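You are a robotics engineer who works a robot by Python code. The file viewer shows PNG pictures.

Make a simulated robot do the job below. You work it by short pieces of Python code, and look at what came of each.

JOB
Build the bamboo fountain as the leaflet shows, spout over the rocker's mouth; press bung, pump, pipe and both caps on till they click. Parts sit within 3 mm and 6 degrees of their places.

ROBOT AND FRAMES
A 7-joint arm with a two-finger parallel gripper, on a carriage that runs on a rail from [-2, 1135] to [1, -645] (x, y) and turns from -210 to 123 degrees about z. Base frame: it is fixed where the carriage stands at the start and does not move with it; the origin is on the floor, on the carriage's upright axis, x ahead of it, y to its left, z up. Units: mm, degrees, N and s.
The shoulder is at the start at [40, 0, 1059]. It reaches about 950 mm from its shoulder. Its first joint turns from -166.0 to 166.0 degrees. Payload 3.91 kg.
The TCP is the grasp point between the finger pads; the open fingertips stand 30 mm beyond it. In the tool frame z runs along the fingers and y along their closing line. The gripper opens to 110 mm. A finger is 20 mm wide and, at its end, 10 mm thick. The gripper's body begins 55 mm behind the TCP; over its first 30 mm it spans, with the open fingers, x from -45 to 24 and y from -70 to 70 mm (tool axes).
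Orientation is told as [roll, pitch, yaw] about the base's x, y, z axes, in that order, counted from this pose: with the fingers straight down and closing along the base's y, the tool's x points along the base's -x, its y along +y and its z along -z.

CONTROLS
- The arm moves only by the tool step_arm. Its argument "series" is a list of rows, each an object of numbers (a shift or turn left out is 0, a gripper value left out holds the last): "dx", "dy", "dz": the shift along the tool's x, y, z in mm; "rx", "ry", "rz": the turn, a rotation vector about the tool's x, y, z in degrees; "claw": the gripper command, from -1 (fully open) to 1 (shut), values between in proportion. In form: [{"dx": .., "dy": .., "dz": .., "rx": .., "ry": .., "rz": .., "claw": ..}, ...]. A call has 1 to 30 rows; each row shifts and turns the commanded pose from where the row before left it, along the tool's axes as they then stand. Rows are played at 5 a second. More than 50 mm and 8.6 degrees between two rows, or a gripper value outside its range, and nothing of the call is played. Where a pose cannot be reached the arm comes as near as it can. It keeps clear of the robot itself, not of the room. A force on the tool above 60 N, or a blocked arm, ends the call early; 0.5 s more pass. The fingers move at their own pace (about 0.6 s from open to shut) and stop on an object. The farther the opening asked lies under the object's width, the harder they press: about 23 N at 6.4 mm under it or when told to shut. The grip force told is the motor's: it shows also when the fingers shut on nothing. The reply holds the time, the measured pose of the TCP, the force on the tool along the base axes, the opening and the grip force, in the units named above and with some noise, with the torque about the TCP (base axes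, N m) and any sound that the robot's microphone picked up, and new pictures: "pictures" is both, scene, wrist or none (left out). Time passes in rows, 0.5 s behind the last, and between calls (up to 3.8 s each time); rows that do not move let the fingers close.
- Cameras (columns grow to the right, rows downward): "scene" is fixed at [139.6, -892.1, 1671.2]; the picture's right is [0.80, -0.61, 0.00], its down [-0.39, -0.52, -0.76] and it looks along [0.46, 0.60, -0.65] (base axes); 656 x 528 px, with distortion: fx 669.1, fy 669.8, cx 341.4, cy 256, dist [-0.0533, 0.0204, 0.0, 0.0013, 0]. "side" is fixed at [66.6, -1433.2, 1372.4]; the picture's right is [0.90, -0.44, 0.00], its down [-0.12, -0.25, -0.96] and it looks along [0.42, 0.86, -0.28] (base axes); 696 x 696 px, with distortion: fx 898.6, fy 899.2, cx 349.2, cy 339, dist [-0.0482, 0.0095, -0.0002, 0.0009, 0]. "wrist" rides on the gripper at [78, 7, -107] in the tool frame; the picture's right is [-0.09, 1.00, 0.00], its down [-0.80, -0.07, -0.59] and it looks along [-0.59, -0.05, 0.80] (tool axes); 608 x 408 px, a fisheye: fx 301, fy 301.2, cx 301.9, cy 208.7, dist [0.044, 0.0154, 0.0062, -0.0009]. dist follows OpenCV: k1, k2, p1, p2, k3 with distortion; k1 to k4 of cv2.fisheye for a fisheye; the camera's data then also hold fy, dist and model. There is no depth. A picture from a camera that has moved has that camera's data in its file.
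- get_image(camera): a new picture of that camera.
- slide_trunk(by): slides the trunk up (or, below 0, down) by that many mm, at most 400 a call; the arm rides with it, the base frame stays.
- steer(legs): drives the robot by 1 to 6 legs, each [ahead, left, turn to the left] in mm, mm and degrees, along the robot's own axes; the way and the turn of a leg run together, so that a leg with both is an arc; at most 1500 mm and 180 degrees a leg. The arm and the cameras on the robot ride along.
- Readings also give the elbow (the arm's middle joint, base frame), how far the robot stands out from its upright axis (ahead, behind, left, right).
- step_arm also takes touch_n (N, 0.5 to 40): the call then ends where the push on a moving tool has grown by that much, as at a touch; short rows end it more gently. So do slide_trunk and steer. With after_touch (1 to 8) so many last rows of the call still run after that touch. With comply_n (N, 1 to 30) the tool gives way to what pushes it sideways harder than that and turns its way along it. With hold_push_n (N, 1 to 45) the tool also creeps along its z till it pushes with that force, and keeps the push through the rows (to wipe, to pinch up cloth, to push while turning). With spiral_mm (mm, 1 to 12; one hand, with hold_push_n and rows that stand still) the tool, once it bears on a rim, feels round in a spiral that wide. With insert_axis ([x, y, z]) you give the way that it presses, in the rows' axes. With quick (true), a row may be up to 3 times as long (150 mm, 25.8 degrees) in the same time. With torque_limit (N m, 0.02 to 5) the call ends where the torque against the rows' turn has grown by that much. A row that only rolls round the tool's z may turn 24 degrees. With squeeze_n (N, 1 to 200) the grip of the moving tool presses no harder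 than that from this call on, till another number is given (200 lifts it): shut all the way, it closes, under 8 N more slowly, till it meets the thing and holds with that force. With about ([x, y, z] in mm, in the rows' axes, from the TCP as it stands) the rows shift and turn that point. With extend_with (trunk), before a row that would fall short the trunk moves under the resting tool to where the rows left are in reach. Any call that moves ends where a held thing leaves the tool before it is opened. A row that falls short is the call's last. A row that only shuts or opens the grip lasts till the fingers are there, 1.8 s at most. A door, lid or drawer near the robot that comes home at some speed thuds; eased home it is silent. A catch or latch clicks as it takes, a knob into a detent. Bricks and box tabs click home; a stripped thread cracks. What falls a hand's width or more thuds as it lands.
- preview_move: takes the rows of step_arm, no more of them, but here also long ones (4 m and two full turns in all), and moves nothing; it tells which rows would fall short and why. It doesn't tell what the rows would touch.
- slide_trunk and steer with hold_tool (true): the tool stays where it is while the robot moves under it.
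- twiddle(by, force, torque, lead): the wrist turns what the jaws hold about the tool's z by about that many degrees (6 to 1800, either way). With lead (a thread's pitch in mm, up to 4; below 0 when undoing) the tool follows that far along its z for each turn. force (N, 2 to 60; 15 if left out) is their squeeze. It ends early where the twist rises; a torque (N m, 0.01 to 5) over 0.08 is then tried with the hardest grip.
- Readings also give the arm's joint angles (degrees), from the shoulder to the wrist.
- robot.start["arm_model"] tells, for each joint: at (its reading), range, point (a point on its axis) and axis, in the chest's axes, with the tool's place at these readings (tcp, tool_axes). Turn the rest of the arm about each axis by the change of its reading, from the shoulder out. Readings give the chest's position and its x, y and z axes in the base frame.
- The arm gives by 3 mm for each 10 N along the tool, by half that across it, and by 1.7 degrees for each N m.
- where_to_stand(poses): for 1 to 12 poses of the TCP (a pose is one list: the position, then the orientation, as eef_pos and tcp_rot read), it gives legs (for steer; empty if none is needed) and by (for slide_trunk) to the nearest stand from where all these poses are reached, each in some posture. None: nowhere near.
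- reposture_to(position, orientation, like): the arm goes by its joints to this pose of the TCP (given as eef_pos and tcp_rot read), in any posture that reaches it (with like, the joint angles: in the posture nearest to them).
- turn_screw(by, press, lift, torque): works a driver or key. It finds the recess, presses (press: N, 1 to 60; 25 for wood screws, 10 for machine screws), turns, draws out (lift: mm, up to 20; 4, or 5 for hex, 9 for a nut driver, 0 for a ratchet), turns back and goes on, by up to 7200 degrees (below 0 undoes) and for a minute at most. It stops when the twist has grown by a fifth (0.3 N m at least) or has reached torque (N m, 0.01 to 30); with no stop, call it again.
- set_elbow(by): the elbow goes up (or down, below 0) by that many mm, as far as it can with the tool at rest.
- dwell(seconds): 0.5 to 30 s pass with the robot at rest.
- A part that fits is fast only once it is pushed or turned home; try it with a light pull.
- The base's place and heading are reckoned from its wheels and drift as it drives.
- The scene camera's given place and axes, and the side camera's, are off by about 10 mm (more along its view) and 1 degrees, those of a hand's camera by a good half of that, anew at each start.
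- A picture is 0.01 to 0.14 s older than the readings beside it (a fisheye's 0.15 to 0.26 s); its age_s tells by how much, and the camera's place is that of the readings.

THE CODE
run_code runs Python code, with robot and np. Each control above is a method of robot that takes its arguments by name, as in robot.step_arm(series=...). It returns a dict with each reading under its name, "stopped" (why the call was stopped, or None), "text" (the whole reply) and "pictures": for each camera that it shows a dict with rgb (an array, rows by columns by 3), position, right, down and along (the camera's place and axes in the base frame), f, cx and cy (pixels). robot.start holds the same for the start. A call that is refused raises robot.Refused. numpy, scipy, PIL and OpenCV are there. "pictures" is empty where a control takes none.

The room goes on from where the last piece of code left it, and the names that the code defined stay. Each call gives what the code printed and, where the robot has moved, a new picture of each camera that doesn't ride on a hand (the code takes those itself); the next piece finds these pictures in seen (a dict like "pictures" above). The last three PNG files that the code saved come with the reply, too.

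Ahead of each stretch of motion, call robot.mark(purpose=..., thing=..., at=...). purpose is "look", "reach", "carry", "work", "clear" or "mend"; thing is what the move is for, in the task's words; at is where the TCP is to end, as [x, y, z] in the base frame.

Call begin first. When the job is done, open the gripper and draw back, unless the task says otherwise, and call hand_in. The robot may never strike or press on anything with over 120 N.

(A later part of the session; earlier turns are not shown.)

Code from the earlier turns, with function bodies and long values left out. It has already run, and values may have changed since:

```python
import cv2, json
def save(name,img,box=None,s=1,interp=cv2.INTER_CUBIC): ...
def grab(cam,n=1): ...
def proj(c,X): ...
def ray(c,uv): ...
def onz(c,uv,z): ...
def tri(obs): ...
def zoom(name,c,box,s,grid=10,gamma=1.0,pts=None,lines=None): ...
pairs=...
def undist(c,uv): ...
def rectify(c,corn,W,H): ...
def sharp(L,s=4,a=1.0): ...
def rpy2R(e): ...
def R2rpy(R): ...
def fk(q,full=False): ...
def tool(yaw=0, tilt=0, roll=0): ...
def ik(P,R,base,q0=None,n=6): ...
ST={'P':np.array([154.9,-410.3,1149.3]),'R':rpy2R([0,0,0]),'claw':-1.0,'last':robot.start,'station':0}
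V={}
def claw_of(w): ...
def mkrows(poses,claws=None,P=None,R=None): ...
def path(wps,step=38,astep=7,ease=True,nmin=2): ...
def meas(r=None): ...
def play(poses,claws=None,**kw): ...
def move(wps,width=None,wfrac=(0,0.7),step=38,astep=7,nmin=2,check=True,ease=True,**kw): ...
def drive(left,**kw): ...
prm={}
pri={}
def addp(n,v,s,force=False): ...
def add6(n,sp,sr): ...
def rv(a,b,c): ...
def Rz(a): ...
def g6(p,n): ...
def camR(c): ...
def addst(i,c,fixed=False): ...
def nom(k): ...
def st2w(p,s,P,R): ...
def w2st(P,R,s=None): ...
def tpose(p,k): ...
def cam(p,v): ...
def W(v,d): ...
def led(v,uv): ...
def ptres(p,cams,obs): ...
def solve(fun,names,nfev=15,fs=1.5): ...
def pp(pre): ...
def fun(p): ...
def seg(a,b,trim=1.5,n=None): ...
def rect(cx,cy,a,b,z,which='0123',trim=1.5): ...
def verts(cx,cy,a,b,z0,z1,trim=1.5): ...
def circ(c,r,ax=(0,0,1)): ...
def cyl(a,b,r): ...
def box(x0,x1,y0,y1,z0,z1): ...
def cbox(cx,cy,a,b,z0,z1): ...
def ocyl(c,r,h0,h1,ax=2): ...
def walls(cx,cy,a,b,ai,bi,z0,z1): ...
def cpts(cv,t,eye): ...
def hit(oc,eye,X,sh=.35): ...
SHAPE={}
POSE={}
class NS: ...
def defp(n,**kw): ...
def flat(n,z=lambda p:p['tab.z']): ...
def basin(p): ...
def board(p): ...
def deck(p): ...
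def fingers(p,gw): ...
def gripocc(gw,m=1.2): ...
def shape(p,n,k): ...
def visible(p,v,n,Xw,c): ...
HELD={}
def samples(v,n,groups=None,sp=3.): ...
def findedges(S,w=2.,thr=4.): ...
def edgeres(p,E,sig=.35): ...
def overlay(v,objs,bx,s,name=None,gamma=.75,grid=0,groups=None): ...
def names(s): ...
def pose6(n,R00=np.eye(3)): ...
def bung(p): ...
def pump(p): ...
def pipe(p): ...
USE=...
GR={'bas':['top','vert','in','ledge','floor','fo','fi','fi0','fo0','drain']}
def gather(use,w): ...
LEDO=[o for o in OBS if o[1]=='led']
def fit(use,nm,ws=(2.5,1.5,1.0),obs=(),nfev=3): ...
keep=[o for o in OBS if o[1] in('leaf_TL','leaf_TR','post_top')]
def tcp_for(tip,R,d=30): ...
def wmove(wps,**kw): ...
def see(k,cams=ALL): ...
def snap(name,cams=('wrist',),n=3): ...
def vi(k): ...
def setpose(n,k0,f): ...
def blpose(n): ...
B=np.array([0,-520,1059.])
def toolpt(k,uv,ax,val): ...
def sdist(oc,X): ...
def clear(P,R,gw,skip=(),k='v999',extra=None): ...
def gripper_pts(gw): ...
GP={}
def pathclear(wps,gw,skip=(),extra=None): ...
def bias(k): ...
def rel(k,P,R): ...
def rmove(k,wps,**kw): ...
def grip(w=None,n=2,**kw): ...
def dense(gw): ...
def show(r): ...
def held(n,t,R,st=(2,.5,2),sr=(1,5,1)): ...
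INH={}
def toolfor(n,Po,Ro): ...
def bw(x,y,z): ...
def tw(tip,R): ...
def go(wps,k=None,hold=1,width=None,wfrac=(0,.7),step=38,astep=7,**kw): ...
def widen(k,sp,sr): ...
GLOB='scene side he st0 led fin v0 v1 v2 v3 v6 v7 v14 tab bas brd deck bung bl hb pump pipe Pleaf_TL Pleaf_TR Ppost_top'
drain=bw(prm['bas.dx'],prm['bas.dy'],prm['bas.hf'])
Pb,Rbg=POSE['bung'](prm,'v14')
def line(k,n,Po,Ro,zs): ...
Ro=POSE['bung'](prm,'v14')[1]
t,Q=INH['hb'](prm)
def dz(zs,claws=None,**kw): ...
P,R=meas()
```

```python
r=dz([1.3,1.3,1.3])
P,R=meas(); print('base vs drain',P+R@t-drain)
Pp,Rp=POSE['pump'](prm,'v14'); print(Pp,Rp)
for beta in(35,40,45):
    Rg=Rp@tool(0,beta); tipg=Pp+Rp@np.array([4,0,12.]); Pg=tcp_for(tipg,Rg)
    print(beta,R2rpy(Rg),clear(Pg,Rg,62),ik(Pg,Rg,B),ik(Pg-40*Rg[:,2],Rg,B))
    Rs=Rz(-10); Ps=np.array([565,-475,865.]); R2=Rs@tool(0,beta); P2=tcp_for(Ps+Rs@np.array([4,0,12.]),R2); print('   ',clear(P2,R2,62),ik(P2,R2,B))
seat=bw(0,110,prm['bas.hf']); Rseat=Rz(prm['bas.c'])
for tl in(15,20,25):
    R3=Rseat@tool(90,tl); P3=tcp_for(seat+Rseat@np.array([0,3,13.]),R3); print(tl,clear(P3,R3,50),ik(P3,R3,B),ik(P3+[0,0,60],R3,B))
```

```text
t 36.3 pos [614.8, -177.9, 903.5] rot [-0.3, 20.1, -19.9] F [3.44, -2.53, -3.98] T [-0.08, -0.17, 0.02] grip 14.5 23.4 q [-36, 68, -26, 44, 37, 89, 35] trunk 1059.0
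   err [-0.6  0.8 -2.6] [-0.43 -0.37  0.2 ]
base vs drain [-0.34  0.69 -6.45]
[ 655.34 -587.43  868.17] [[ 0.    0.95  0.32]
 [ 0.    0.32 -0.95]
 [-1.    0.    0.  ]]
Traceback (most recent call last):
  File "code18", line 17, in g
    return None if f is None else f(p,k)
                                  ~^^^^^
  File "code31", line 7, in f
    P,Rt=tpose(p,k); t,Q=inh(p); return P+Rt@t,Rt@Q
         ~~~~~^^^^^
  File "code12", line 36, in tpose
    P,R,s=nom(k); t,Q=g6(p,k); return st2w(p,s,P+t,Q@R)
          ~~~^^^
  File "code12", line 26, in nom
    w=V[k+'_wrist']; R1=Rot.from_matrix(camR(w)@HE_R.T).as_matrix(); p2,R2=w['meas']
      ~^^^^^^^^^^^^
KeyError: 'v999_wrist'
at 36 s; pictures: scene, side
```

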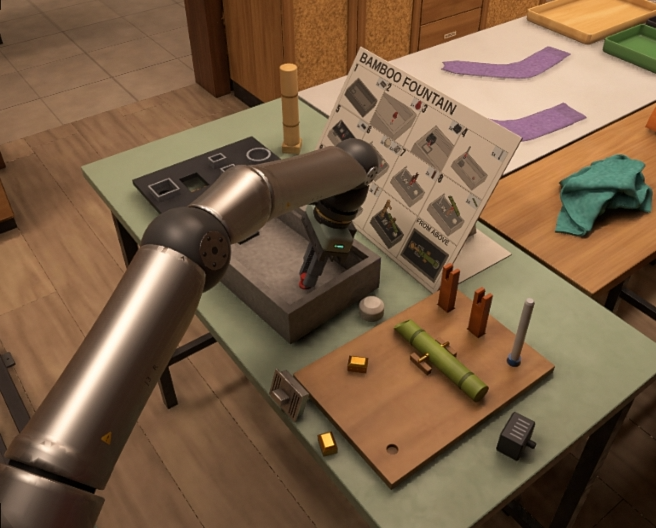

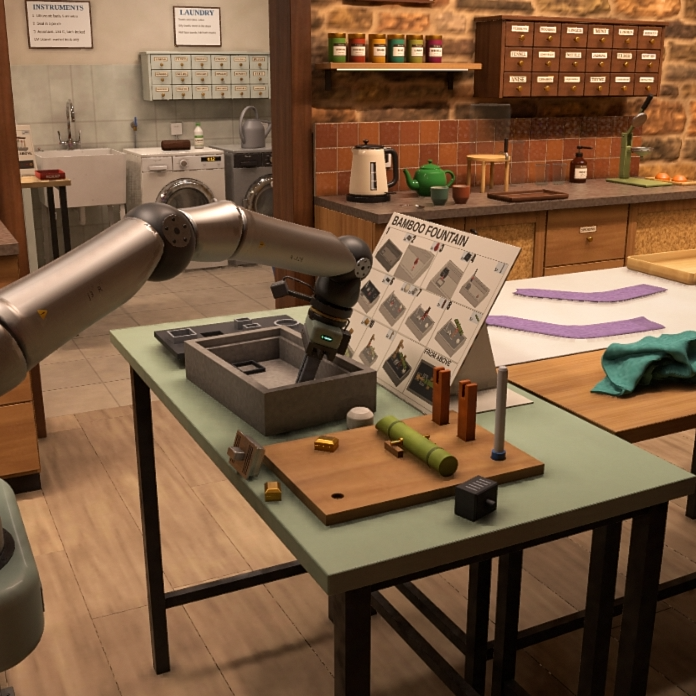

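```python
def inbas(n,x,y,z,c=0):
    def f(p,k):
        P,R=POSE['bas'](p,k); return P+R@np.array([x(p) if callable(x) else x,y(p) if callable(y) else y,z(p) if callable(z) else z]),R@Rz(c)
    return f
setpose('bung',15,inbas('bung',lambda p:p['bas.dx'],lambda p:p['bas.dy'],lambda p:p['bas.hf']-7.3))
def T2(a,b): return tri([(cam(prm,'v0_scene'),a),(cam(prm,'v0_side'),b)])[0].round(1)
for k in('post_top','stone_top','cap1_top','cap2_top','rock_end','gr_TL','gr_TR','gr_BL','gr_BR','gr_h1','gr_h2','leaf_TL','leaf_TR'): print(k,T2(*pairs[k]))
print('up1',T2((450.5,266.5),(441.5,368.8)),'up2',T2((482.5,291.5),(467.5,382.3)),'leaf BR',onz(cam(prm,'v0_scene'),[(433.5,293.5),(301.3,183)],850))
OBST={'rocker':box(635,700,-532,-345,864,898),'up1':box(750,790,-385,-335,864,950),'up2':box(750,790,-455,-405,864,950),'grate':box(420,470,-392,-320,849,897),'stone':ocyl((658,-288,0),21,849,879),'cap1':box(432,465,-465,-432,849,866),'cap2':box(543,578,-390,-356,864,882),'post':box(820,920,195,260,849,1050)}
_clear=clear
LEAF=[T2(*pairs['leaf_TL']),T2(*pairs['leaf_TR']),onz(cam(prm,'v0_scene'),[(433.5,293.5)],850)[0]]
def clear(P,R,gw,skip=(),k='v999',extra=None):
    out=_clear(P,R,gw,skip,k,extra); X=(GP[gw] if extra is None else extra)@R.T+P
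    for n,oc in OBST.items():
        if n not in skip:
            d=sdist(oc,X).min()
            if d<40: out[n]=round(float(d),1)
    u=LEAF[0]-LEAF[1]; Lu=np.linalg.norm(u); u=u/Lu; v=LEAF[2]-LEAF[1]; v=v-u*(v@u); Lv=np.linalg.norm(v); v=v/Lv
    d=sdist(box(0,Lu,0,Lv,-2,2),(X-LEAF[1])@np.array([u,v,np.cross(u,v)]).T).min()
    if d<40: out['leaf']=round(float(d),1)
    return out
for beta in(35,40,45):
    Rg=Rp@tool(0,beta); tipg=Pp+Rp@np.array([4,0,12.]); Pg=tcp_for(tipg,Rg)
    print(beta,R2rpy(Rg),clear(Pg,Rg,62),ik(Pg,Rg,B),ik(Pg-40*Rg[:,2],Rg,B))
    Rs=Rz(-10); Ps=np.array([565,-475,865.]); R2=Rs@tool(0,beta); P2=tcp_for(Ps+Rs@np.array([4,0,12.]),R2); print('   ',clear(P2,R2,62),ik(P2,R2,B))
seat=bw(0,110,prm['bas.hf']); Rseat=Rz(prm['bas.c'])
for tl in(15,20,25):
    R3=Rseat@tool(90,tl); P3=tcp_for(seat+Rseat@np.array([0,3,13.]),R3); print(tl,clear(P3,R3,50),ik(P3,R3,B),ik(P3+[0,0,60],R3,B))
```

```text
post_top [ 840.5  220.9 1049.4]
stone_top [ 660.7 -284.9  876.7]
cap1_top [ 449.1 -449.9  866.3]
cap2_top [ 561.4 -373.2  881.4]
rock_end [ 665.8 -529.7  882.3]
gr_TL [ 447.2 -324.9  896.2]
gr_TR [ 453.  -383.9  890.5]
gr_BL [ 432.6 -324.6  851.3]
gr_BR [ 436.6 -386.6  848.2]
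gr_h1 [ 426.2 -345.1  881.8]
gr_h2 [ 427.3 -368.   883.7]
leaf_TL [ 930.7   95.3 1114.3]
leaf_TR [ 923.5 -324.  1115. ]
up1 [ 764.1 -353.7  948.2] up2 [ 762.9 -425.2  949.1] leaf BR [[ 777.13 -314.26  850.  ]
 [ 781.93   97.86  850.  ]]
35 [  0.    55.   -71.15] {'table': 6.5, 'brd': 27.4, 'pump': 8.7} (np.float64(0.0), array([ 20.,  79.,  -3.,  32.,  44., 107.,  48.])) (np.float64(6.1), array([ 24.,  87.,  13.,  12.,  31., 115.,  57.]))
    {'table': 21.8, 'brd': 6.2, 'grate': 30.2, 'cap2': 37.5} (np.float64(0.0), array([-16.,  28.,  -7., 126.,  49., -11., -30.]))
40 [  0.    50.   -71.15] {'table': 7.0, 'brd': 26.6, 'pump': 8.7} (np.float64(0.0), array([ 18.,  75.,  -7.,  39.,  43., 102.,  45.])) (np.float64(0.0), array([ 22.,  81.,  -2.,  20.,  40., 111.,  52.]))
    {'table': 21.1, 'brd': 5.5, 'grate': 23.6, 'cap1': 38.4, 'cap2': 36.6} (np.float64(0.0), array([-10.,  28.,   1., 129.,  41., -21., -24.]))
45 [  0.    45.   -71.15] {'table': 7.6, 'brd': 25.9, 'pump': 8.7} (np.float64(0.0), array([ 15.,  71., -11.,  44.,  43.,  98.,  43.])) (np.float64(0.0), array([ 19.,  74.,  -8.,  33.,  41., 104.,  47.]))
    {'table': 20.4, 'brd': 4.9, 'grate': 21.6, 'cap1': 26.5, 'cap2': 35.9} (np.float64(0.0), array([ -7.,  30.,   4., 132.,  36., -29., -18.]))
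15 {'table': 24.9, 'bas': 4.4} (np.float64(0.0), array([-41.,  70.,  -0.,  33.,  14.,  68., -58.])) (np.float64(0.0), array([-41.,  69.,  -2.,  27.,  14.,  76., -57.]))
20 {'table': 24.0, 'bas': 3.9} (np.float64(0.0), array([-38.,  67.,   3.,  41.,  15.,  61., -62.])) (np.float64(0.0), array([-39.,  64.,   2.,  37.,  16.,  68., -60.]))
25 {'table': 23.2, 'bas': 3.4} (np.float64(0.0), array([-36.,  65.,   7.,  47.,  18.,  56., -66.])) (np.float64(0.0), array([-36.,  61.,   6.,  44.,  18.,  62., -64.]))
at 36 s; pictures: none, as the robot has not moved
```

```python
beta=42; Rg=Rp@tool(0,beta); gp=np.array([4,0,12.]); Pg=tcp_for(Pp+Rp@gp,Rg)
P0,R0c=ST['P'].copy(),ST['R']
robot.mark(purpose='clear',thing='bung',at=list(P0+[0,0,60]))
r=play([(P0+[0,0,-2],R0c),(P0+[0,0,-2],R0c),(P0+[3,-1,10],R0c)],[claw_of(20),claw_of(28),None])
wps=[(P0+[10,-5,55],R0c),(np.array([635,-290,1020.]),tool(-38,-28)),(np.array([660,-520,1010.]),tool(-62,-42)),(Pg+[0,0,40],Rg)]
print(pathclear(wps,62))
robot.mark(purpose='reach',thing='pump',at=list(Pg))
r=go(wps,hold=3,width=64,wfrac=(.2,.7))
see('v15')
overlay('v15_wrist',['brd','pump','fin'],(100,0,520,280),3.5,'a.png',.7)
```

```text
t 37.3 pos [616.9, -179.3, 914.3] rot [-0.1, 20.5, -19.8] F [0.1, -0.4, 0.5] T [-0.04, 0.01, 0.04] grip 27.9 0.0 q [-35, 68, -26, 42, 37, 91, 36] trunk 1059.0
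   err [-1.5  0.4 -1.8] [-0.12 -0.06  0.24]
{'bas': 11.7, 'bung': 25.5, 'pipe': 31.6, 'pump': 13.2}
t 41.2 pos [666.2, -620.7, 924.9] rot [0.0, 47.8, -70.8] F [0.55, -0.13, -0.4] T [-0.02, 0.01, -0.01] grip 64.3 0.1 q [11, 71, -26, 43, 57, 107, 41] trunk 1056.7
   err [-0.2 -0.8  0.7] [-0.19 -0.07  0.35]
at 41 s; pictures: scene, side, a.png
```

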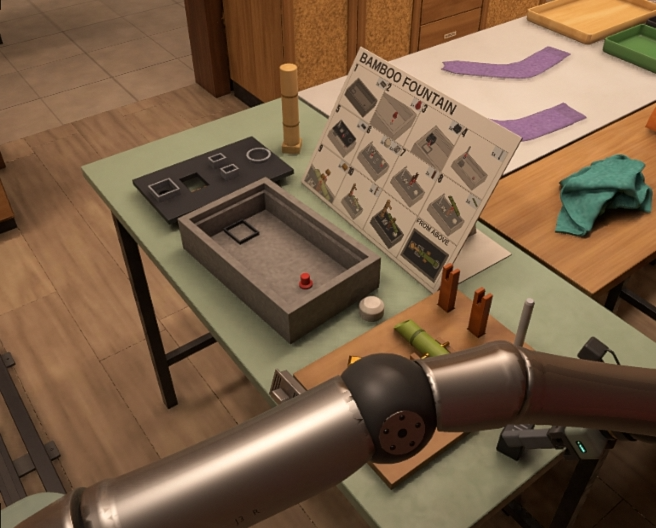

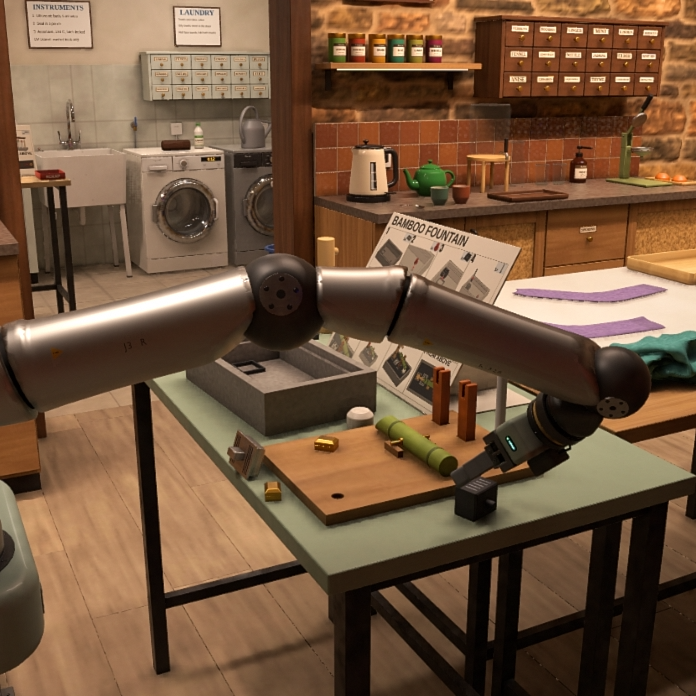

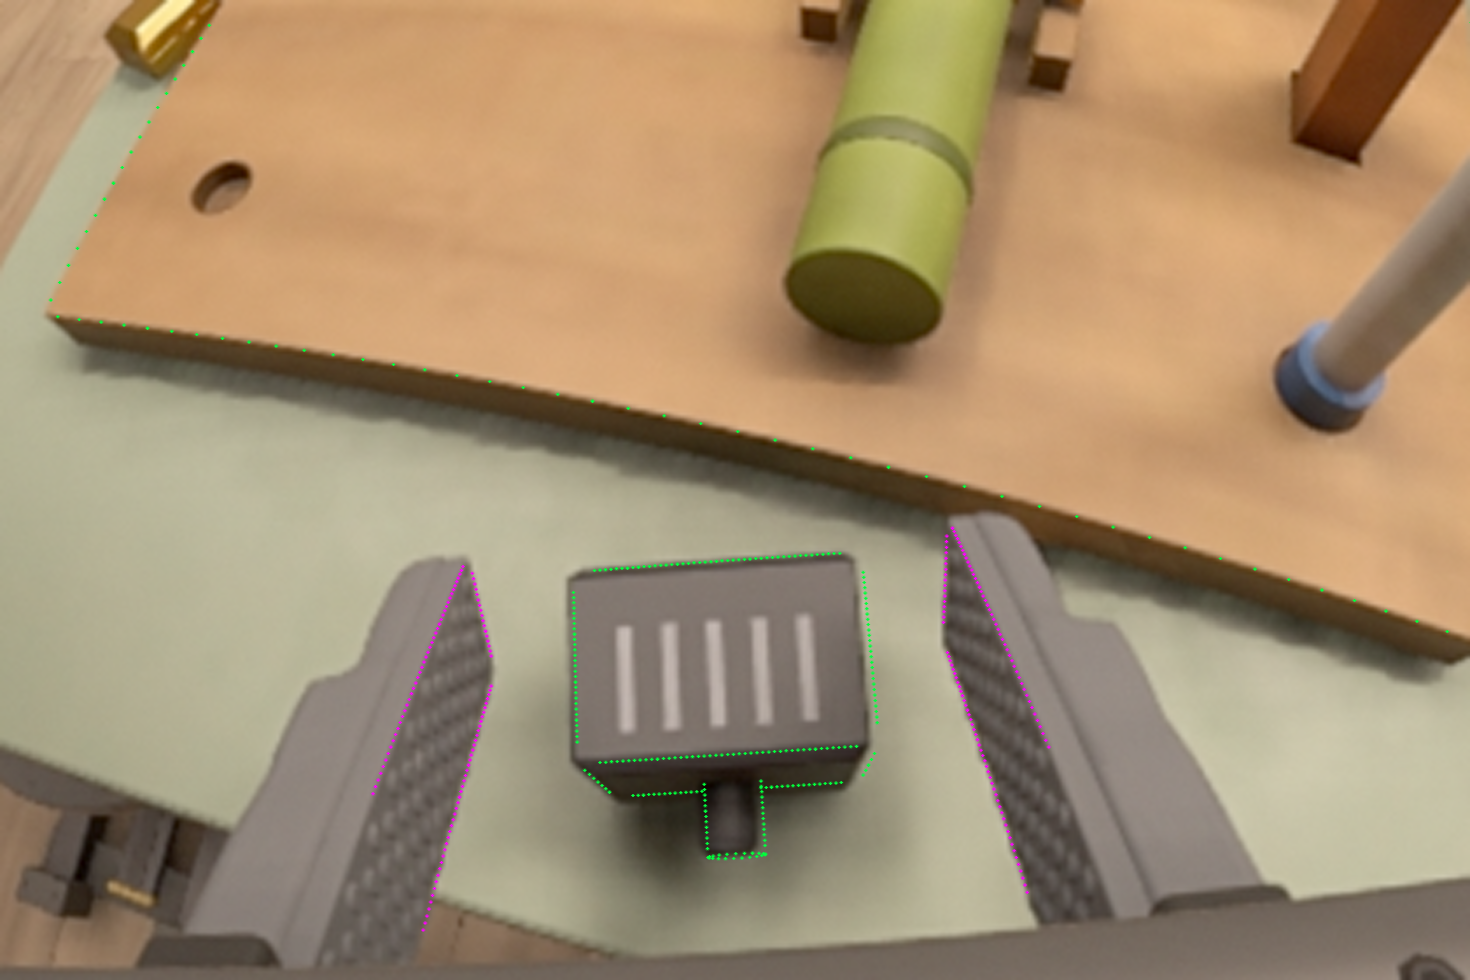

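```python
fit({'v15_wrist':'brd pipe'},'v15',ws=(2.5,1.5))
defp('pump',gp=(7,.5),gw=(1.2,.3),g0=(9.5,2),g1=(26,2))
def pump(p):
    o=NS(p,'pump'); G=[]
    for i in range(-2,3):
        for s in(-1,1): G.append(seg((-o.a-.2,i*o.gp+s*o.gw,o.g0),(-o.a-.2,i*o.gp+s*o.gw,o.g1),1))
    return {'gr':G,'top':rect(0,0,o.a-.4,o.b-.4,o.h-.4,trim=3),'bot':rect(0,0,o.a-.4,o.b-.4,.4,trim=3),'vert':verts(0,0,o.a-.4,o.b-.4,0,o.h,3),'nip':cyl((0,0,o.h),(0,0,o.h+o.nh),o.nr)+[circ((0,0,o.h+o.nh),o.nr)]},[cbox(0,0,o.a-.4,o.b-.4,0.4,o.h-.4),ocyl((0,0,0),o.nr,o.h,o.h+o.nh)]
SHAPE['pump']=pump
fit({'v15_wrist':'pump','v7_wrist':'pump','v8_wrist':'pump','v14_scene':'pump','v14_side':'pump'},'pump',ws=(2,1.5,1.2)); pp('v15 pump')
overlay('v15_wrist',['pump'],(250,140,370,260),6,'b.png',.7)
Pp,Rp=POSE['pump'](prm,'v15'); Rg=Rp@tool(0,beta); Pg=tcp_for(Pp+Rp@gp,Rg); print(Pg,clear(Pg,Rg,64))
r=go([(Pg,Rg)],k='v15',hold=0,step=18)
r=grip(None,2)
```

```text
w 2.5 n 189 mad 0.2
w 1.5 n 189 mad 0.17
w 2 n 814 mad 0.78
w 1.5 n 827 mad 0.76
w 1.2 n 741 mad 0.65
v15 x=0.23 y=-0.26 z=0.34 a=-0.04 b=-0.06 c=-0.01
pump x=654.75(0.03) y=-587.17(0.04) c=18.77(0.08) a=19.16(0.03) b=23.22(0.02) h=31.95(0.06) nr=4.28(0.07) nh=13.48(0.09) nx=0.00(1.00) ny=0.00(1.00) gp=6.94(0.01) gw=1.25(0.01) g0=11.80(1.91) g1=28.28(1.90)
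[ 665.78 -619.65  884.73] {'table': 7.7, 'brd': 25.9, 'pump': 9.9}
t 42.6 pos [666.4, -619.3, 883.2] rot [0.0, 47.7, -71.3] F [0.4, -0.2, -0.5] T [-0.01, 0.01, -0.02] grip 64.3 0.0 q [11, 74, -25, 43, 57, 104, 40] trunk 1056.7
   err [ 0.6  0.3 -0.8] [-0.53 -0.16  0.33]
t 43.4 pos [666.4, -619.4, 884.4] rot [-0.4, 48.1, -71.9] F [-0.02, -0.04, 1.39] T [-0.01, -0.04, -0.02] grip 45.8 22.8 q [11, 74, -25, 42, 57, 104, 40] trunk 1056.7
   err [0.6 0.2 0.4] [-0.23  0.22  0.03]
at 43 s; pictures: scene, side, b.png
```

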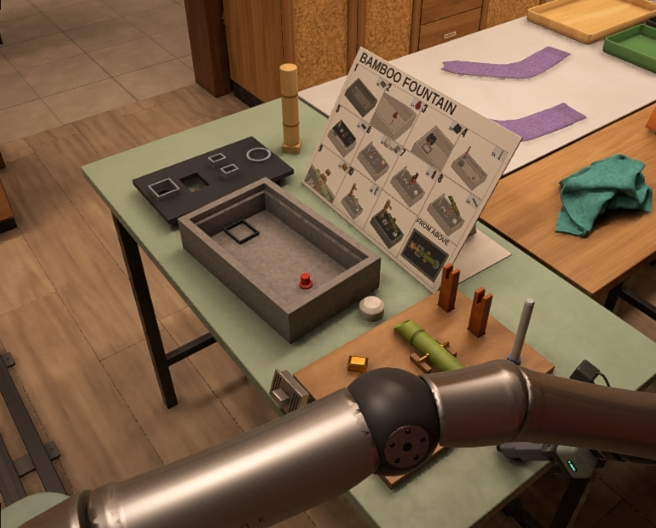

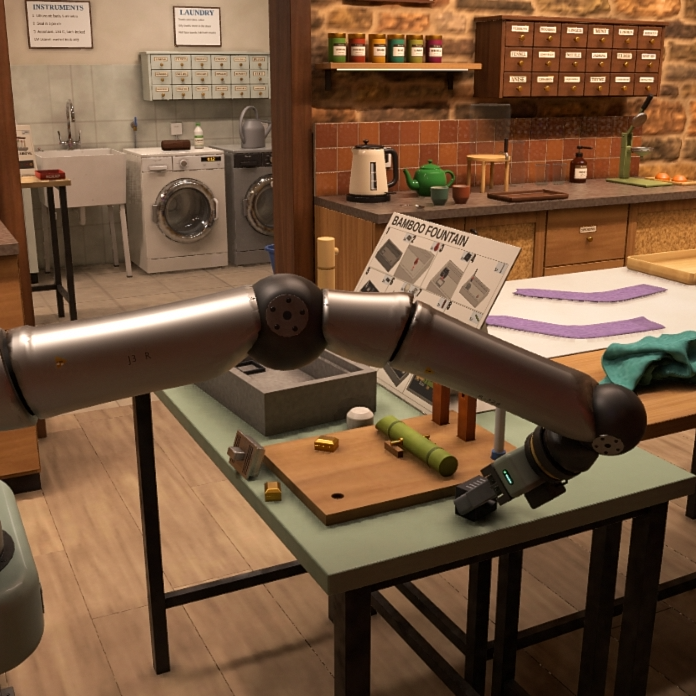

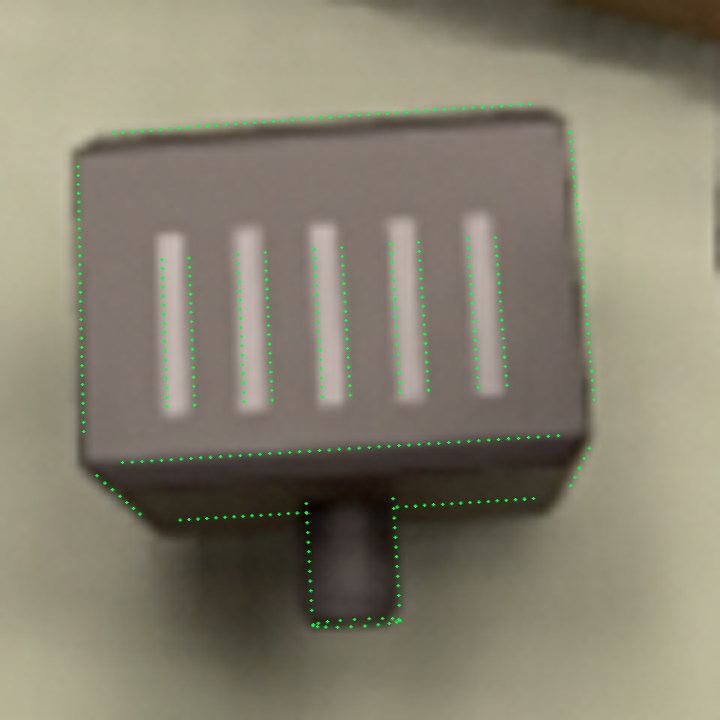

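```python
def objpts(n,s=4):
    pts=[]
    for oc in SHAPE[n](prm)[1]:
        if oc[0]=='box': lo,hi=oc[1],oc[2]
        else:
            _,c,r,h0,h1,a=oc; lo=c-r; hi=c+r; lo[a]=h0; hi[a]=h1
        g=np.stack(np.meshgrid(*[np.linspace(a,b,int(np.clip((b-a)/s,1,25))+1) for a,b in zip(lo,hi)]),-1).reshape(-1,3)
        if oc[0]=='cyl':
            o=[i for i in range(3) if i!=oc[5]]; d=g[:,o]-oc[1][o]; nn=np.linalg.norm(d,axis=1); g[:,o]=oc[1][o]+d*np.minimum(1,oc[2]/np.maximum(nn,1e-6))[:,None]
        pts.append(g)
    return np.concatenate(pts)
def heldpts(n,h):
    t,Q=INH[h](prm); return objpts(n)@Q.T+t
Qh=Rg.T@Rp; th=Rg.T@(Pp-Pg)
setpose('pump',16,held('hp',th,Qh,st=(1,.5,1),sr=(.5,2,.5)))
Ps=np.array([572,-475,prm['tab.z']+prm['brd.h']]); Rs=Rz(-15)
P2,R2=toolfor('hp',Ps,Rs); P0=ST['P'].copy()
wps=[(P0+[-3,0,28],ST['R']),(np.array([635,-590,965.]),tool(-58,-25)),(np.array([575,-500,960.]),tool(-28,22)),(P2+[0,0,30],tool(-17,39)),(P2+[0,0,8],R2)]
print(pathclear(wps,46,skip=('pump',)),pathclear(wps,46,skip=('pump',),extra=heldpts('pump','hp')))
robot.mark(purpose='carry',thing='pump',at=list(P2))
r=go(wps,hold=3)
see('v16'); HELD['v16']='pump'
overlay('v16_wrist',['brd','pump','fin'],(100,0,520,280),3.5,'a.png',.7)
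```

```text
{'table': 13.6, 'brd': 13.3, 'rocker': 37.2, 'grate': 13.8, 'cap1': 40.0} {'table': 6.2, 'brd': 8.4, 'rocker': 21.1}
t 47.7 pos [554.7, -469.7, 905.6] rot [0.0, -41.9, -14.7] F [-0.16, -0.08, -1.36] T [-0.01, 0.02, -0.03] grip 45.8 22.7 q [-39, 32, -30, 128, 23, -15, 8] trunk 1059.1
   err [-1.8  1.1 -1.7] [0.03 0.1  0.3 ]
at 48 s; pictures: scene, side, a.png
```

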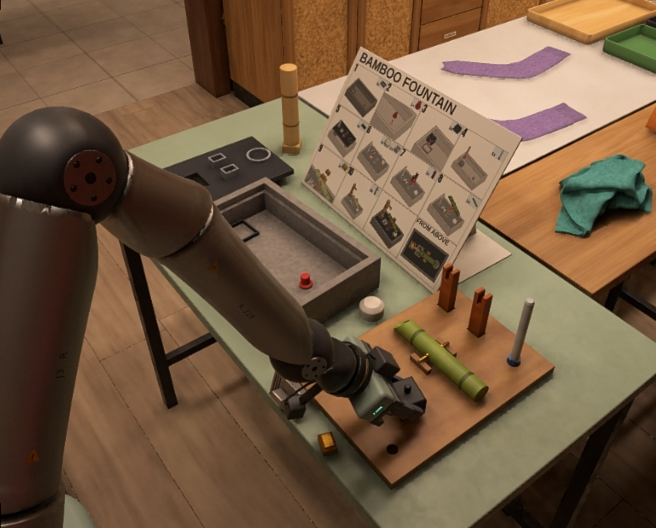

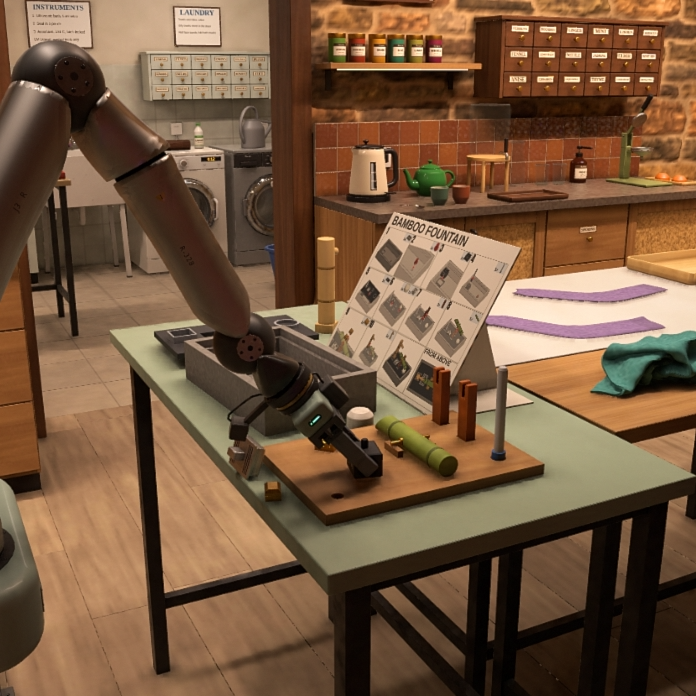

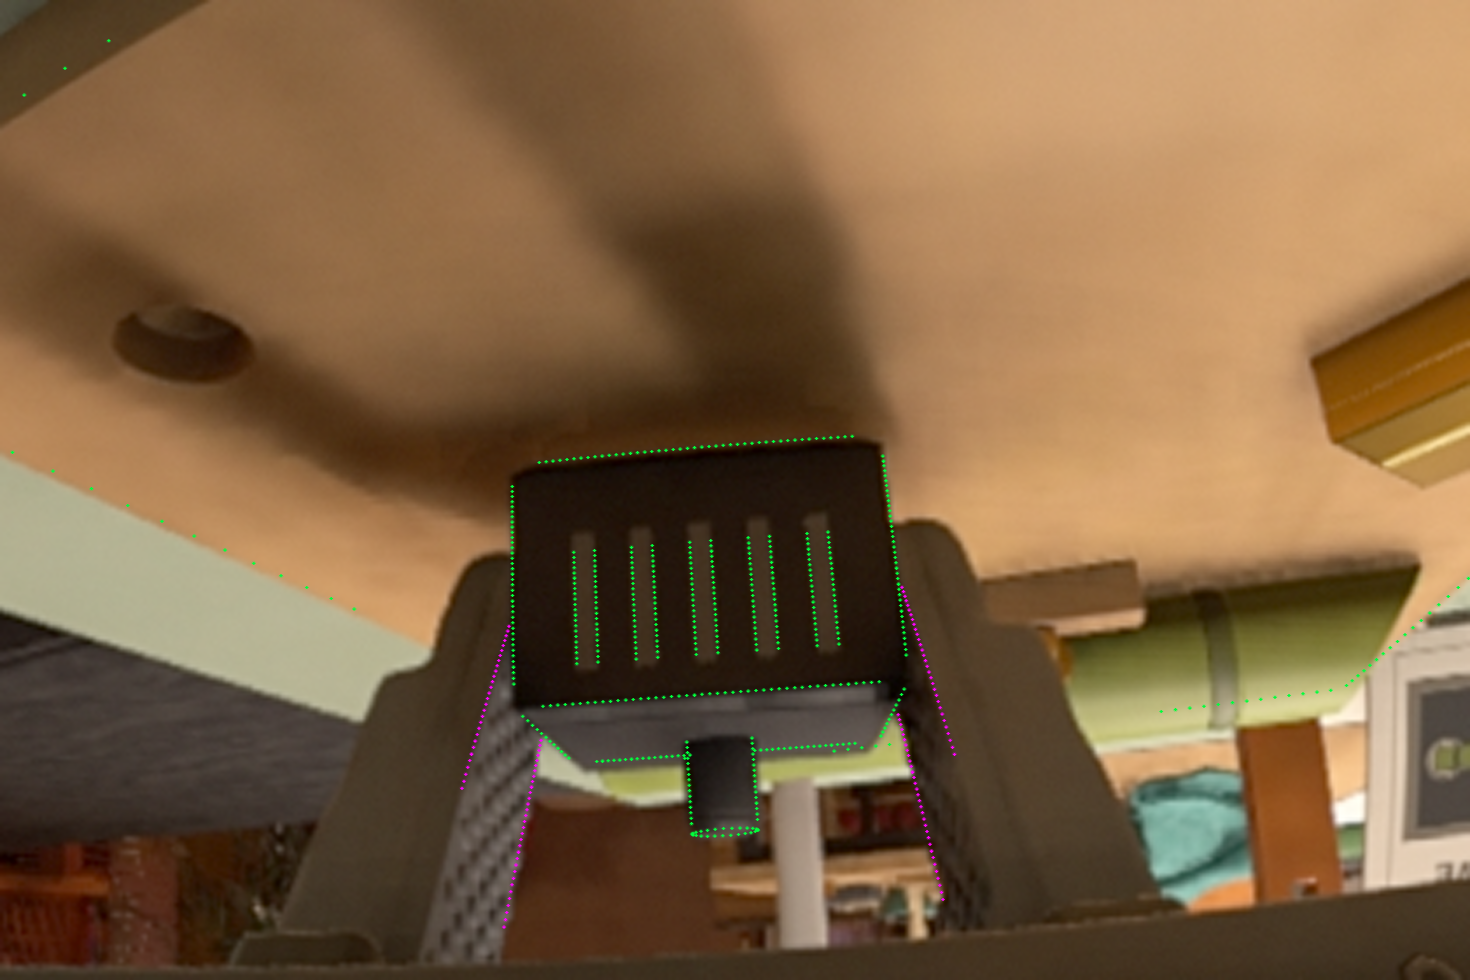

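```python
r=dz([-3,-5,-6.3,-7.3,-8.3],touch_n=3)
Ss=np.mean([V[k+'_scene']['rgb'] for k in('v0','v1','v2','v15')],0); 
def wiener(img,s,up=8,k=.01):
    out=[]
    for ch in range(3):
        a=np.pad(img[...,ch],16,mode='reflect'); F=np.fft.fft2(a); fy=np.fft.fftfreq(a.shape[0])[:,None]; fx=np.fft.fftfreq(a.shape[1])[None]
        H=np.exp(-2*np.pi**2*s*s*(fx**2+fy**2)); out.append(np.real(np.fft.ifft2(F*H*(1+k)/(H*H+k)))[16:-16,16:-16])
    return np.stack(out,-1).astype(np.float32)
def leafpanel(v,x0,x1,y0,y1,sc=5,dec=.5,img=None):
    c=cam(prm,v); u=LEAF[1]-LEAF[0]; vv=LEAF[2]-LEAF[1]
    gx,gy=np.meshgrid(np.arange(x0,x1,1/sc)/1700,np.arange(y0,y1,1/sc)/1400)
    X=LEAF[0]+gx.reshape(-1,1)*u+gy.reshape(-1,1)*vv; uv=proj(c,X).reshape(*gx.shape,2).astype(np.float32)
    im=wiener(c['rgb'] if img is None else img,dec) if dec else c['rgb']
    return cv2.remap(im.astype(np.float32),uv[...,0],uv[...,1],cv2.INTER_LANCZOS4)
a=leafpanel('v0_scene',900,1280,130,520,2,.45,Ss); b=leafpanel('v0_side',900,1280,130,520,2,.45)
save('a.png',np.clip((np.hstack([a,b])-20)*2.2,0,255))
```

```text
t 49.4 pos [557.1, -470.5, 900.0] rot [-0.1, -41.9, -14.7] F [-0.1, -0.1, 0.3] T [-0.03, -0.03, 0.02] grip 45.8 22.8 q [-38, 33, -29, 128, 23, -15, 9] trunk 1059.1
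   >> stopped in row 5: the force on the tool changed by as much as was asked; the commanded pose now lies on the row's line, as far along as the tool got
at 49 s; pictures: scene, side, a.png
```

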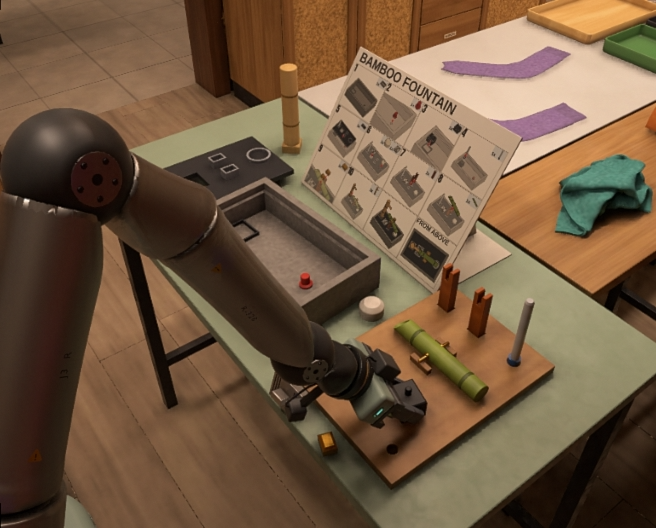

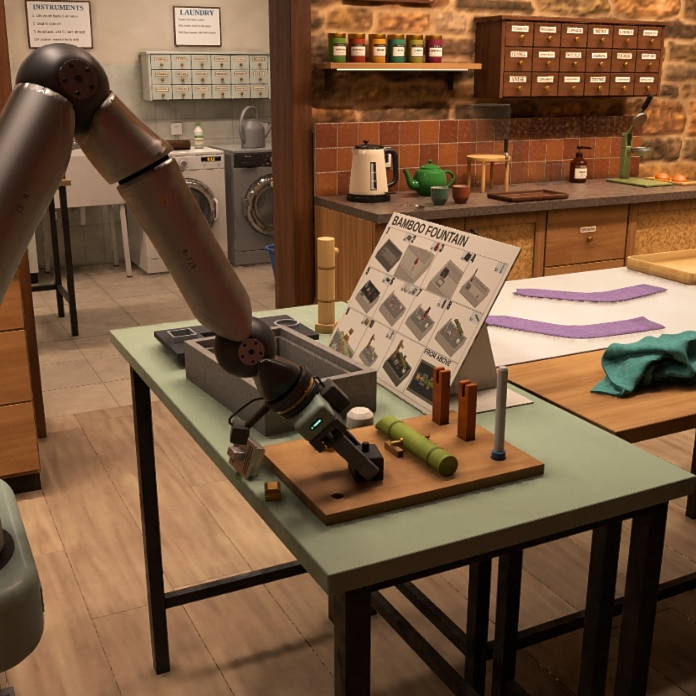

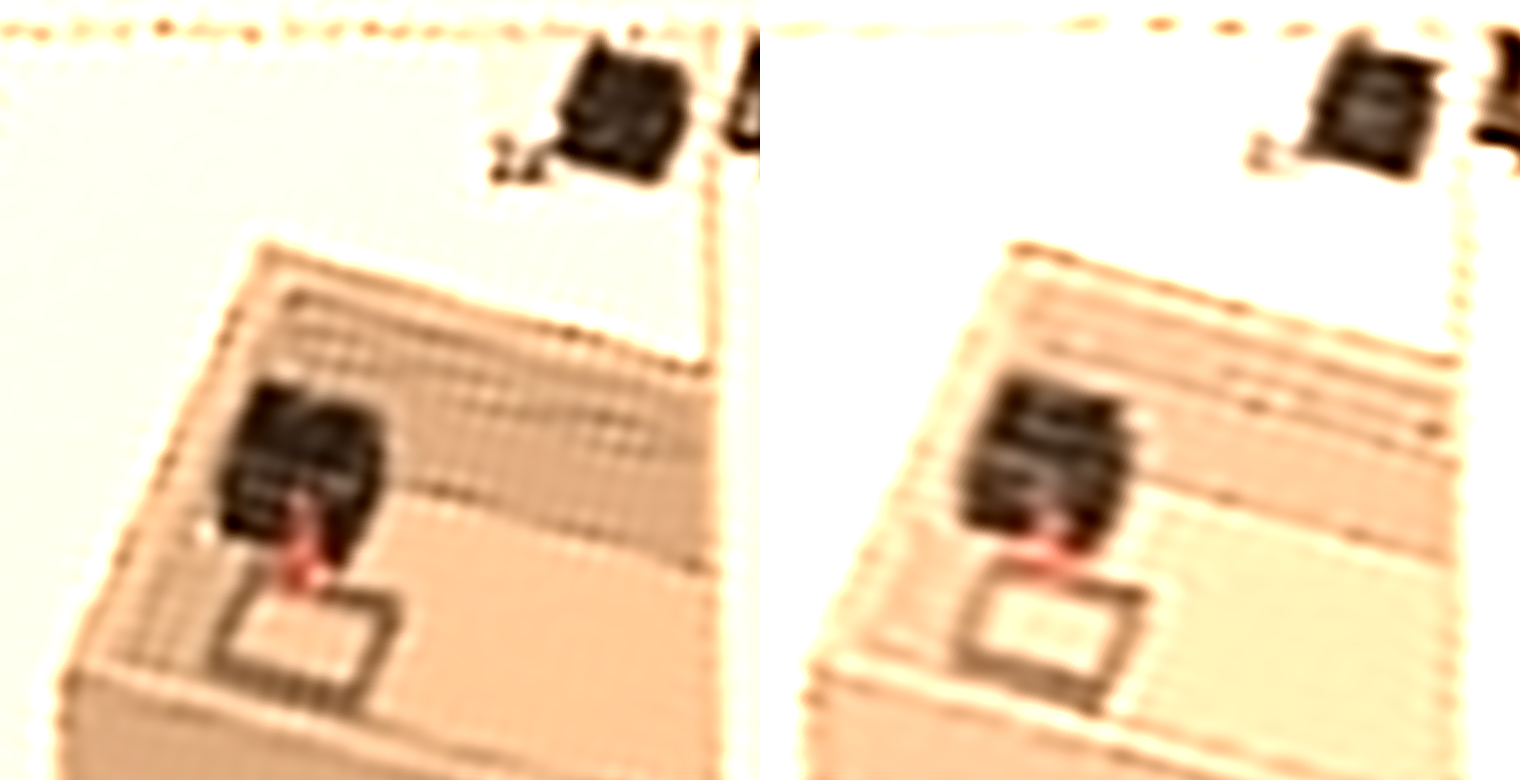

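```python
P,R=meas(); t,Q=INH['hp'](prm); Pp=P+R@t; print(Pp)
defp('pu',x=(Pp[0],2),y=(Pp[1],2),c=(-14.7,2))
setpose('pump',17,flat('pu',lambda p:p['tab.z']+p['brd.h']))
Pp,Rp=POSE['pump'](prm,'v17'); g2=np.array([0,3.5,13.5])
wps=[]
for yw,tl,h in((0,38,16),(30,28,26),(65,22,24),(90,22,12)):
    Rw=Rp@tool(yw,tl); wps.append((tcp_for(Pp+[0,0,13+h],Rw),Rw))
Rg=Rp@tool(90,22); Pg=tcp_for(Pp+Rp@g2,Rg); wps[-1]=(Pg+[0,0,10],Rg)
print(pathclear(wps,78))
robot.mark(purpose='reach',thing='pump',at=list(Pg))
r=play([(ST['P'],ST['R'])]*2,[claw_of(58),claw_of(78)])
r=go(wps,hold=3)
see('v17')
fit({'v17_wrist':'brd','v17_side':'fin'},'v17',ws=(2.5,1.5))
fit({'v17_wrist':'pump','v17_side':'pump'},'pu',ws=(3,2,1.5)); pp('v17 pu')
overlay('v17_wrist',['brd','pump','fin'],(100,0,520,280),3.5,'a.png',.7)
```

```text
[ 572.57 -474.62  865.68]
{'table': 28.1, 'brd': 12.6, 'pump': 11.4, 'grate': 15.6, 'cap2': 30.4, 'rocker': 11.1}
t 50.3 pos [557.1, -470.5, 899.9] rot [-0.1, -41.9, -14.7] F [-0.01, -0.06, -0.42] T [0.02, 0.04, 0.0] grip 77.5 0.0 q [-38, 33, -29, 128, 23, -15, 9] trunk 1059.1
   err [ 0.   0.  -0.1] [0. 0. 0.]
t 54.2 pos [568.8, -481.4, 916.8] rot [-0.2, -21.9, 75.1] F [0.13, -0.21, -0.1] T [0.0, 0.01, 0.04] grip 77.5 0.1 q [40, 44, 48, 105, -17, 38, -64] trunk 1059.1
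   err [-1.8  0.7  0.4] [-0.14 -0.15 -0.27]
w 2.5 n 73 mad 0.26
w 1.5 n 84 mad 0.17
w 3 n 195 mad 1.85
w 2 n 191 mad 1.62
w 1.5 n 177 mad 1.33
v17 x=0.31 y=-1.72 z=0.12 a=0.10 b=0.07 c=0.04
pu x=572.06(0.04) y=-473.16(0.07) c=-13.17(0.15)
at 54 s; pictures: scene, side, a.png
```

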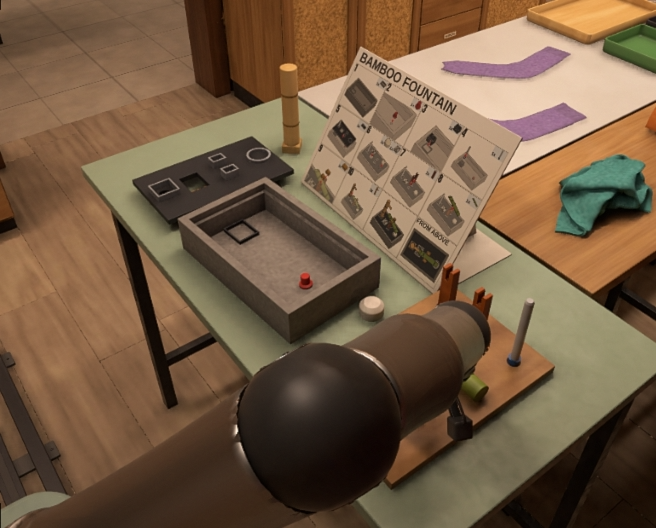

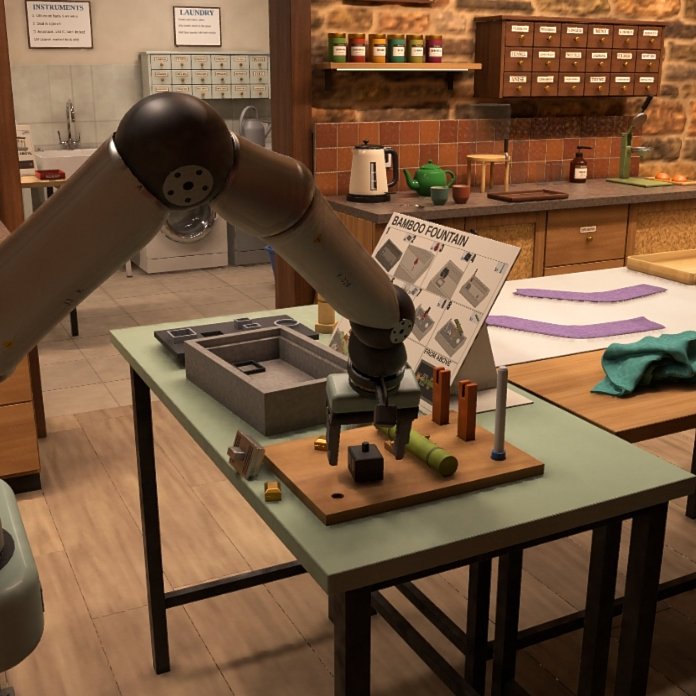

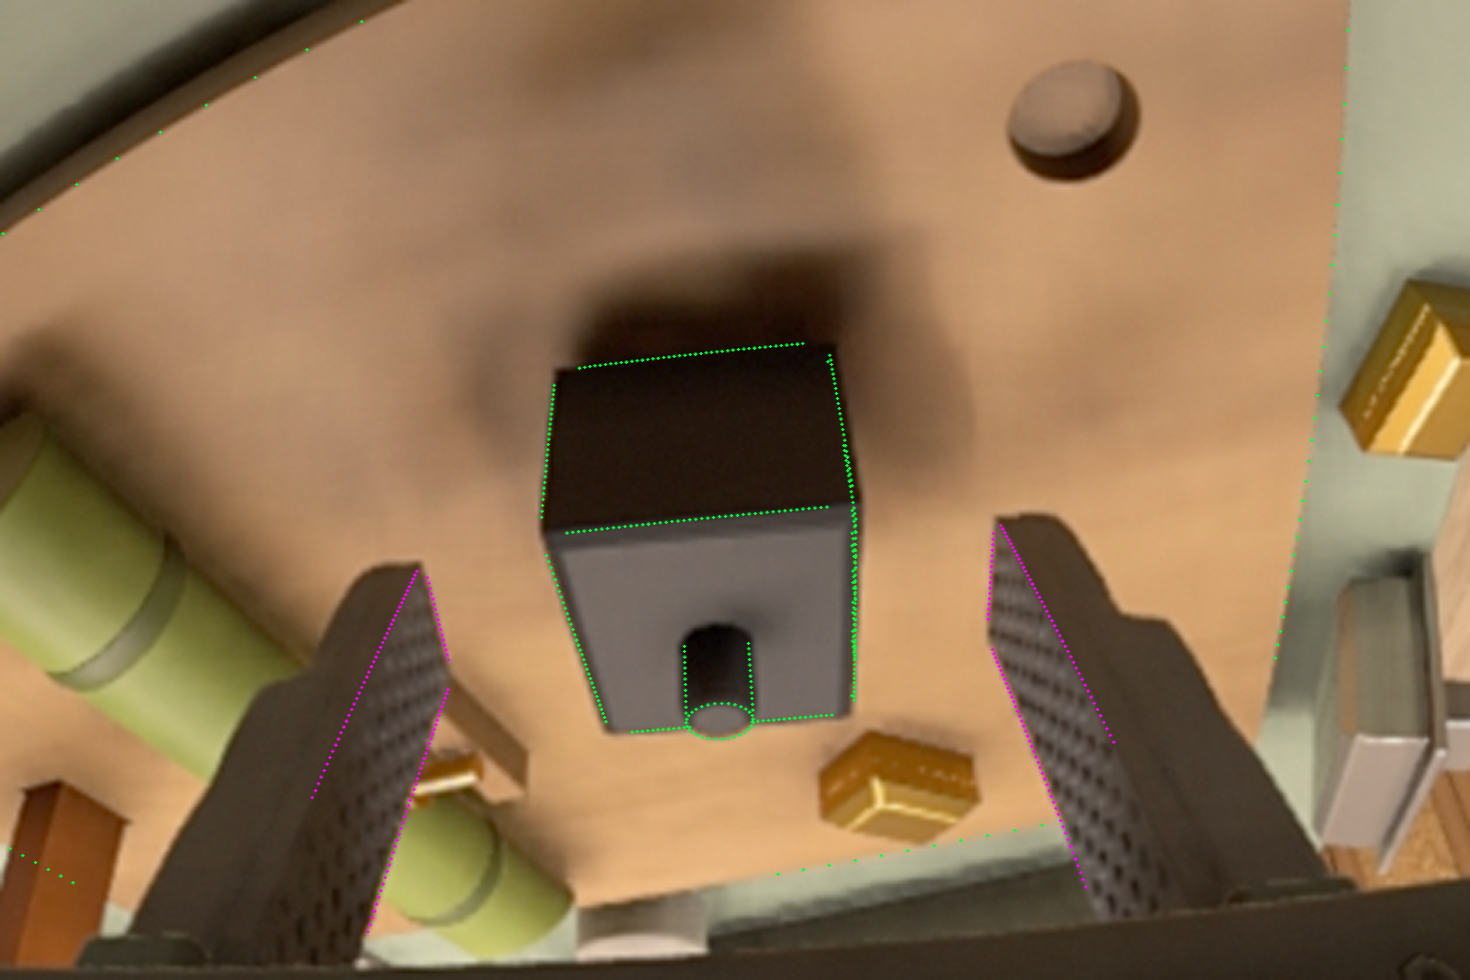

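```python
Pp,Rp=POSE['pump'](prm,'v17'); Rg=Rp@tool(90,22); Pg=tcp_for(Pp+Rp@g2,Rg)
r=go([(Pg,Rg)],k='v17',hold=0,step=6,width=50,wfrac=(0,1))
r=grip(None,2)
setpose('pump',18,held('hp2',Rg.T@(Pp-Pg),Rg.T@Rp,st=(1.5,.5,1),sr=(.4,1,.4)))
seat=bw(0,110,prm['bas.hf']); Rseat=Rz(prm['bas.c'])
P3,R3=toolfor('hp2',seat,Rseat); P0=ST['P'].copy()
wps=[(P0+[0,3,35],ST['R']),(np.array([578,-370,990.]),tool(82,22)),(np.array([585,-110,995.]),tool(91,22)),(P3+[0,-9,62],R3),(P3+[0,0,22],R3)]
print(pathclear(wps,38,skip=('pump',)),pathclear(wps,38,skip=('pump',),extra=heldpts('pump','hp2')))
robot.mark(purpose='carry',thing='pump',at=list(P3))
r=go(wps,hold=3)
see('v18'); HELD['v18']='pump'
overlay('v18_wrist',['bas','pump','fin'],(100,0,520,280),3.5,'a.png',.7)
```

```text
t 55.0 pos [569.2, -478.7, 906.5] rot [-0.2, -21.9, 77.1] F [-0.8, 0.1, -0.9] T [-0.05, 0.01, -0.02] grip 49.4 0.1 q [39, 46, 48, 105, -18, 38, -66] trunk 1059.1
   err [-1.9  1.   0.6] [-0.19 -0.29 -0.02]
t 55.9 pos [569.3, -478.8, 906.7] rot [-0.2, -21.9, 77.1] F [0.09, 0.16, -0.04] T [-0.01, 0.0, -0.02] grip 37.4 22.5 q [39, 46, 48, 104, -18, 38, -66] trunk 1059.1
   err [-1.8  0.9  0.8] [-0.19 -0.29 -0.02]
{'table': 31.5, 'brd': 15.9, 'rocker': 30.4, 'bas': 16.1} {'table': 22.1, 'brd': 6.6, 'rocker': 38.8, 'bas': 6.1}
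t 60.0 pos [588.3, 7.3, 926.6] rot [-0.2, -22.1, 95.0] F [-0.07, 0.13, -1.3] T [-0.01, 0.02, 0.0] grip 37.4 22.8 q [-25, 70, 43, 43, -25, 62, -47] trunk 1059.7
   err [ 0.4  0.6 -0.7] [ 0.12 -0.18 -0.15]
at 60 s; pictures: scene, side, a.png
```

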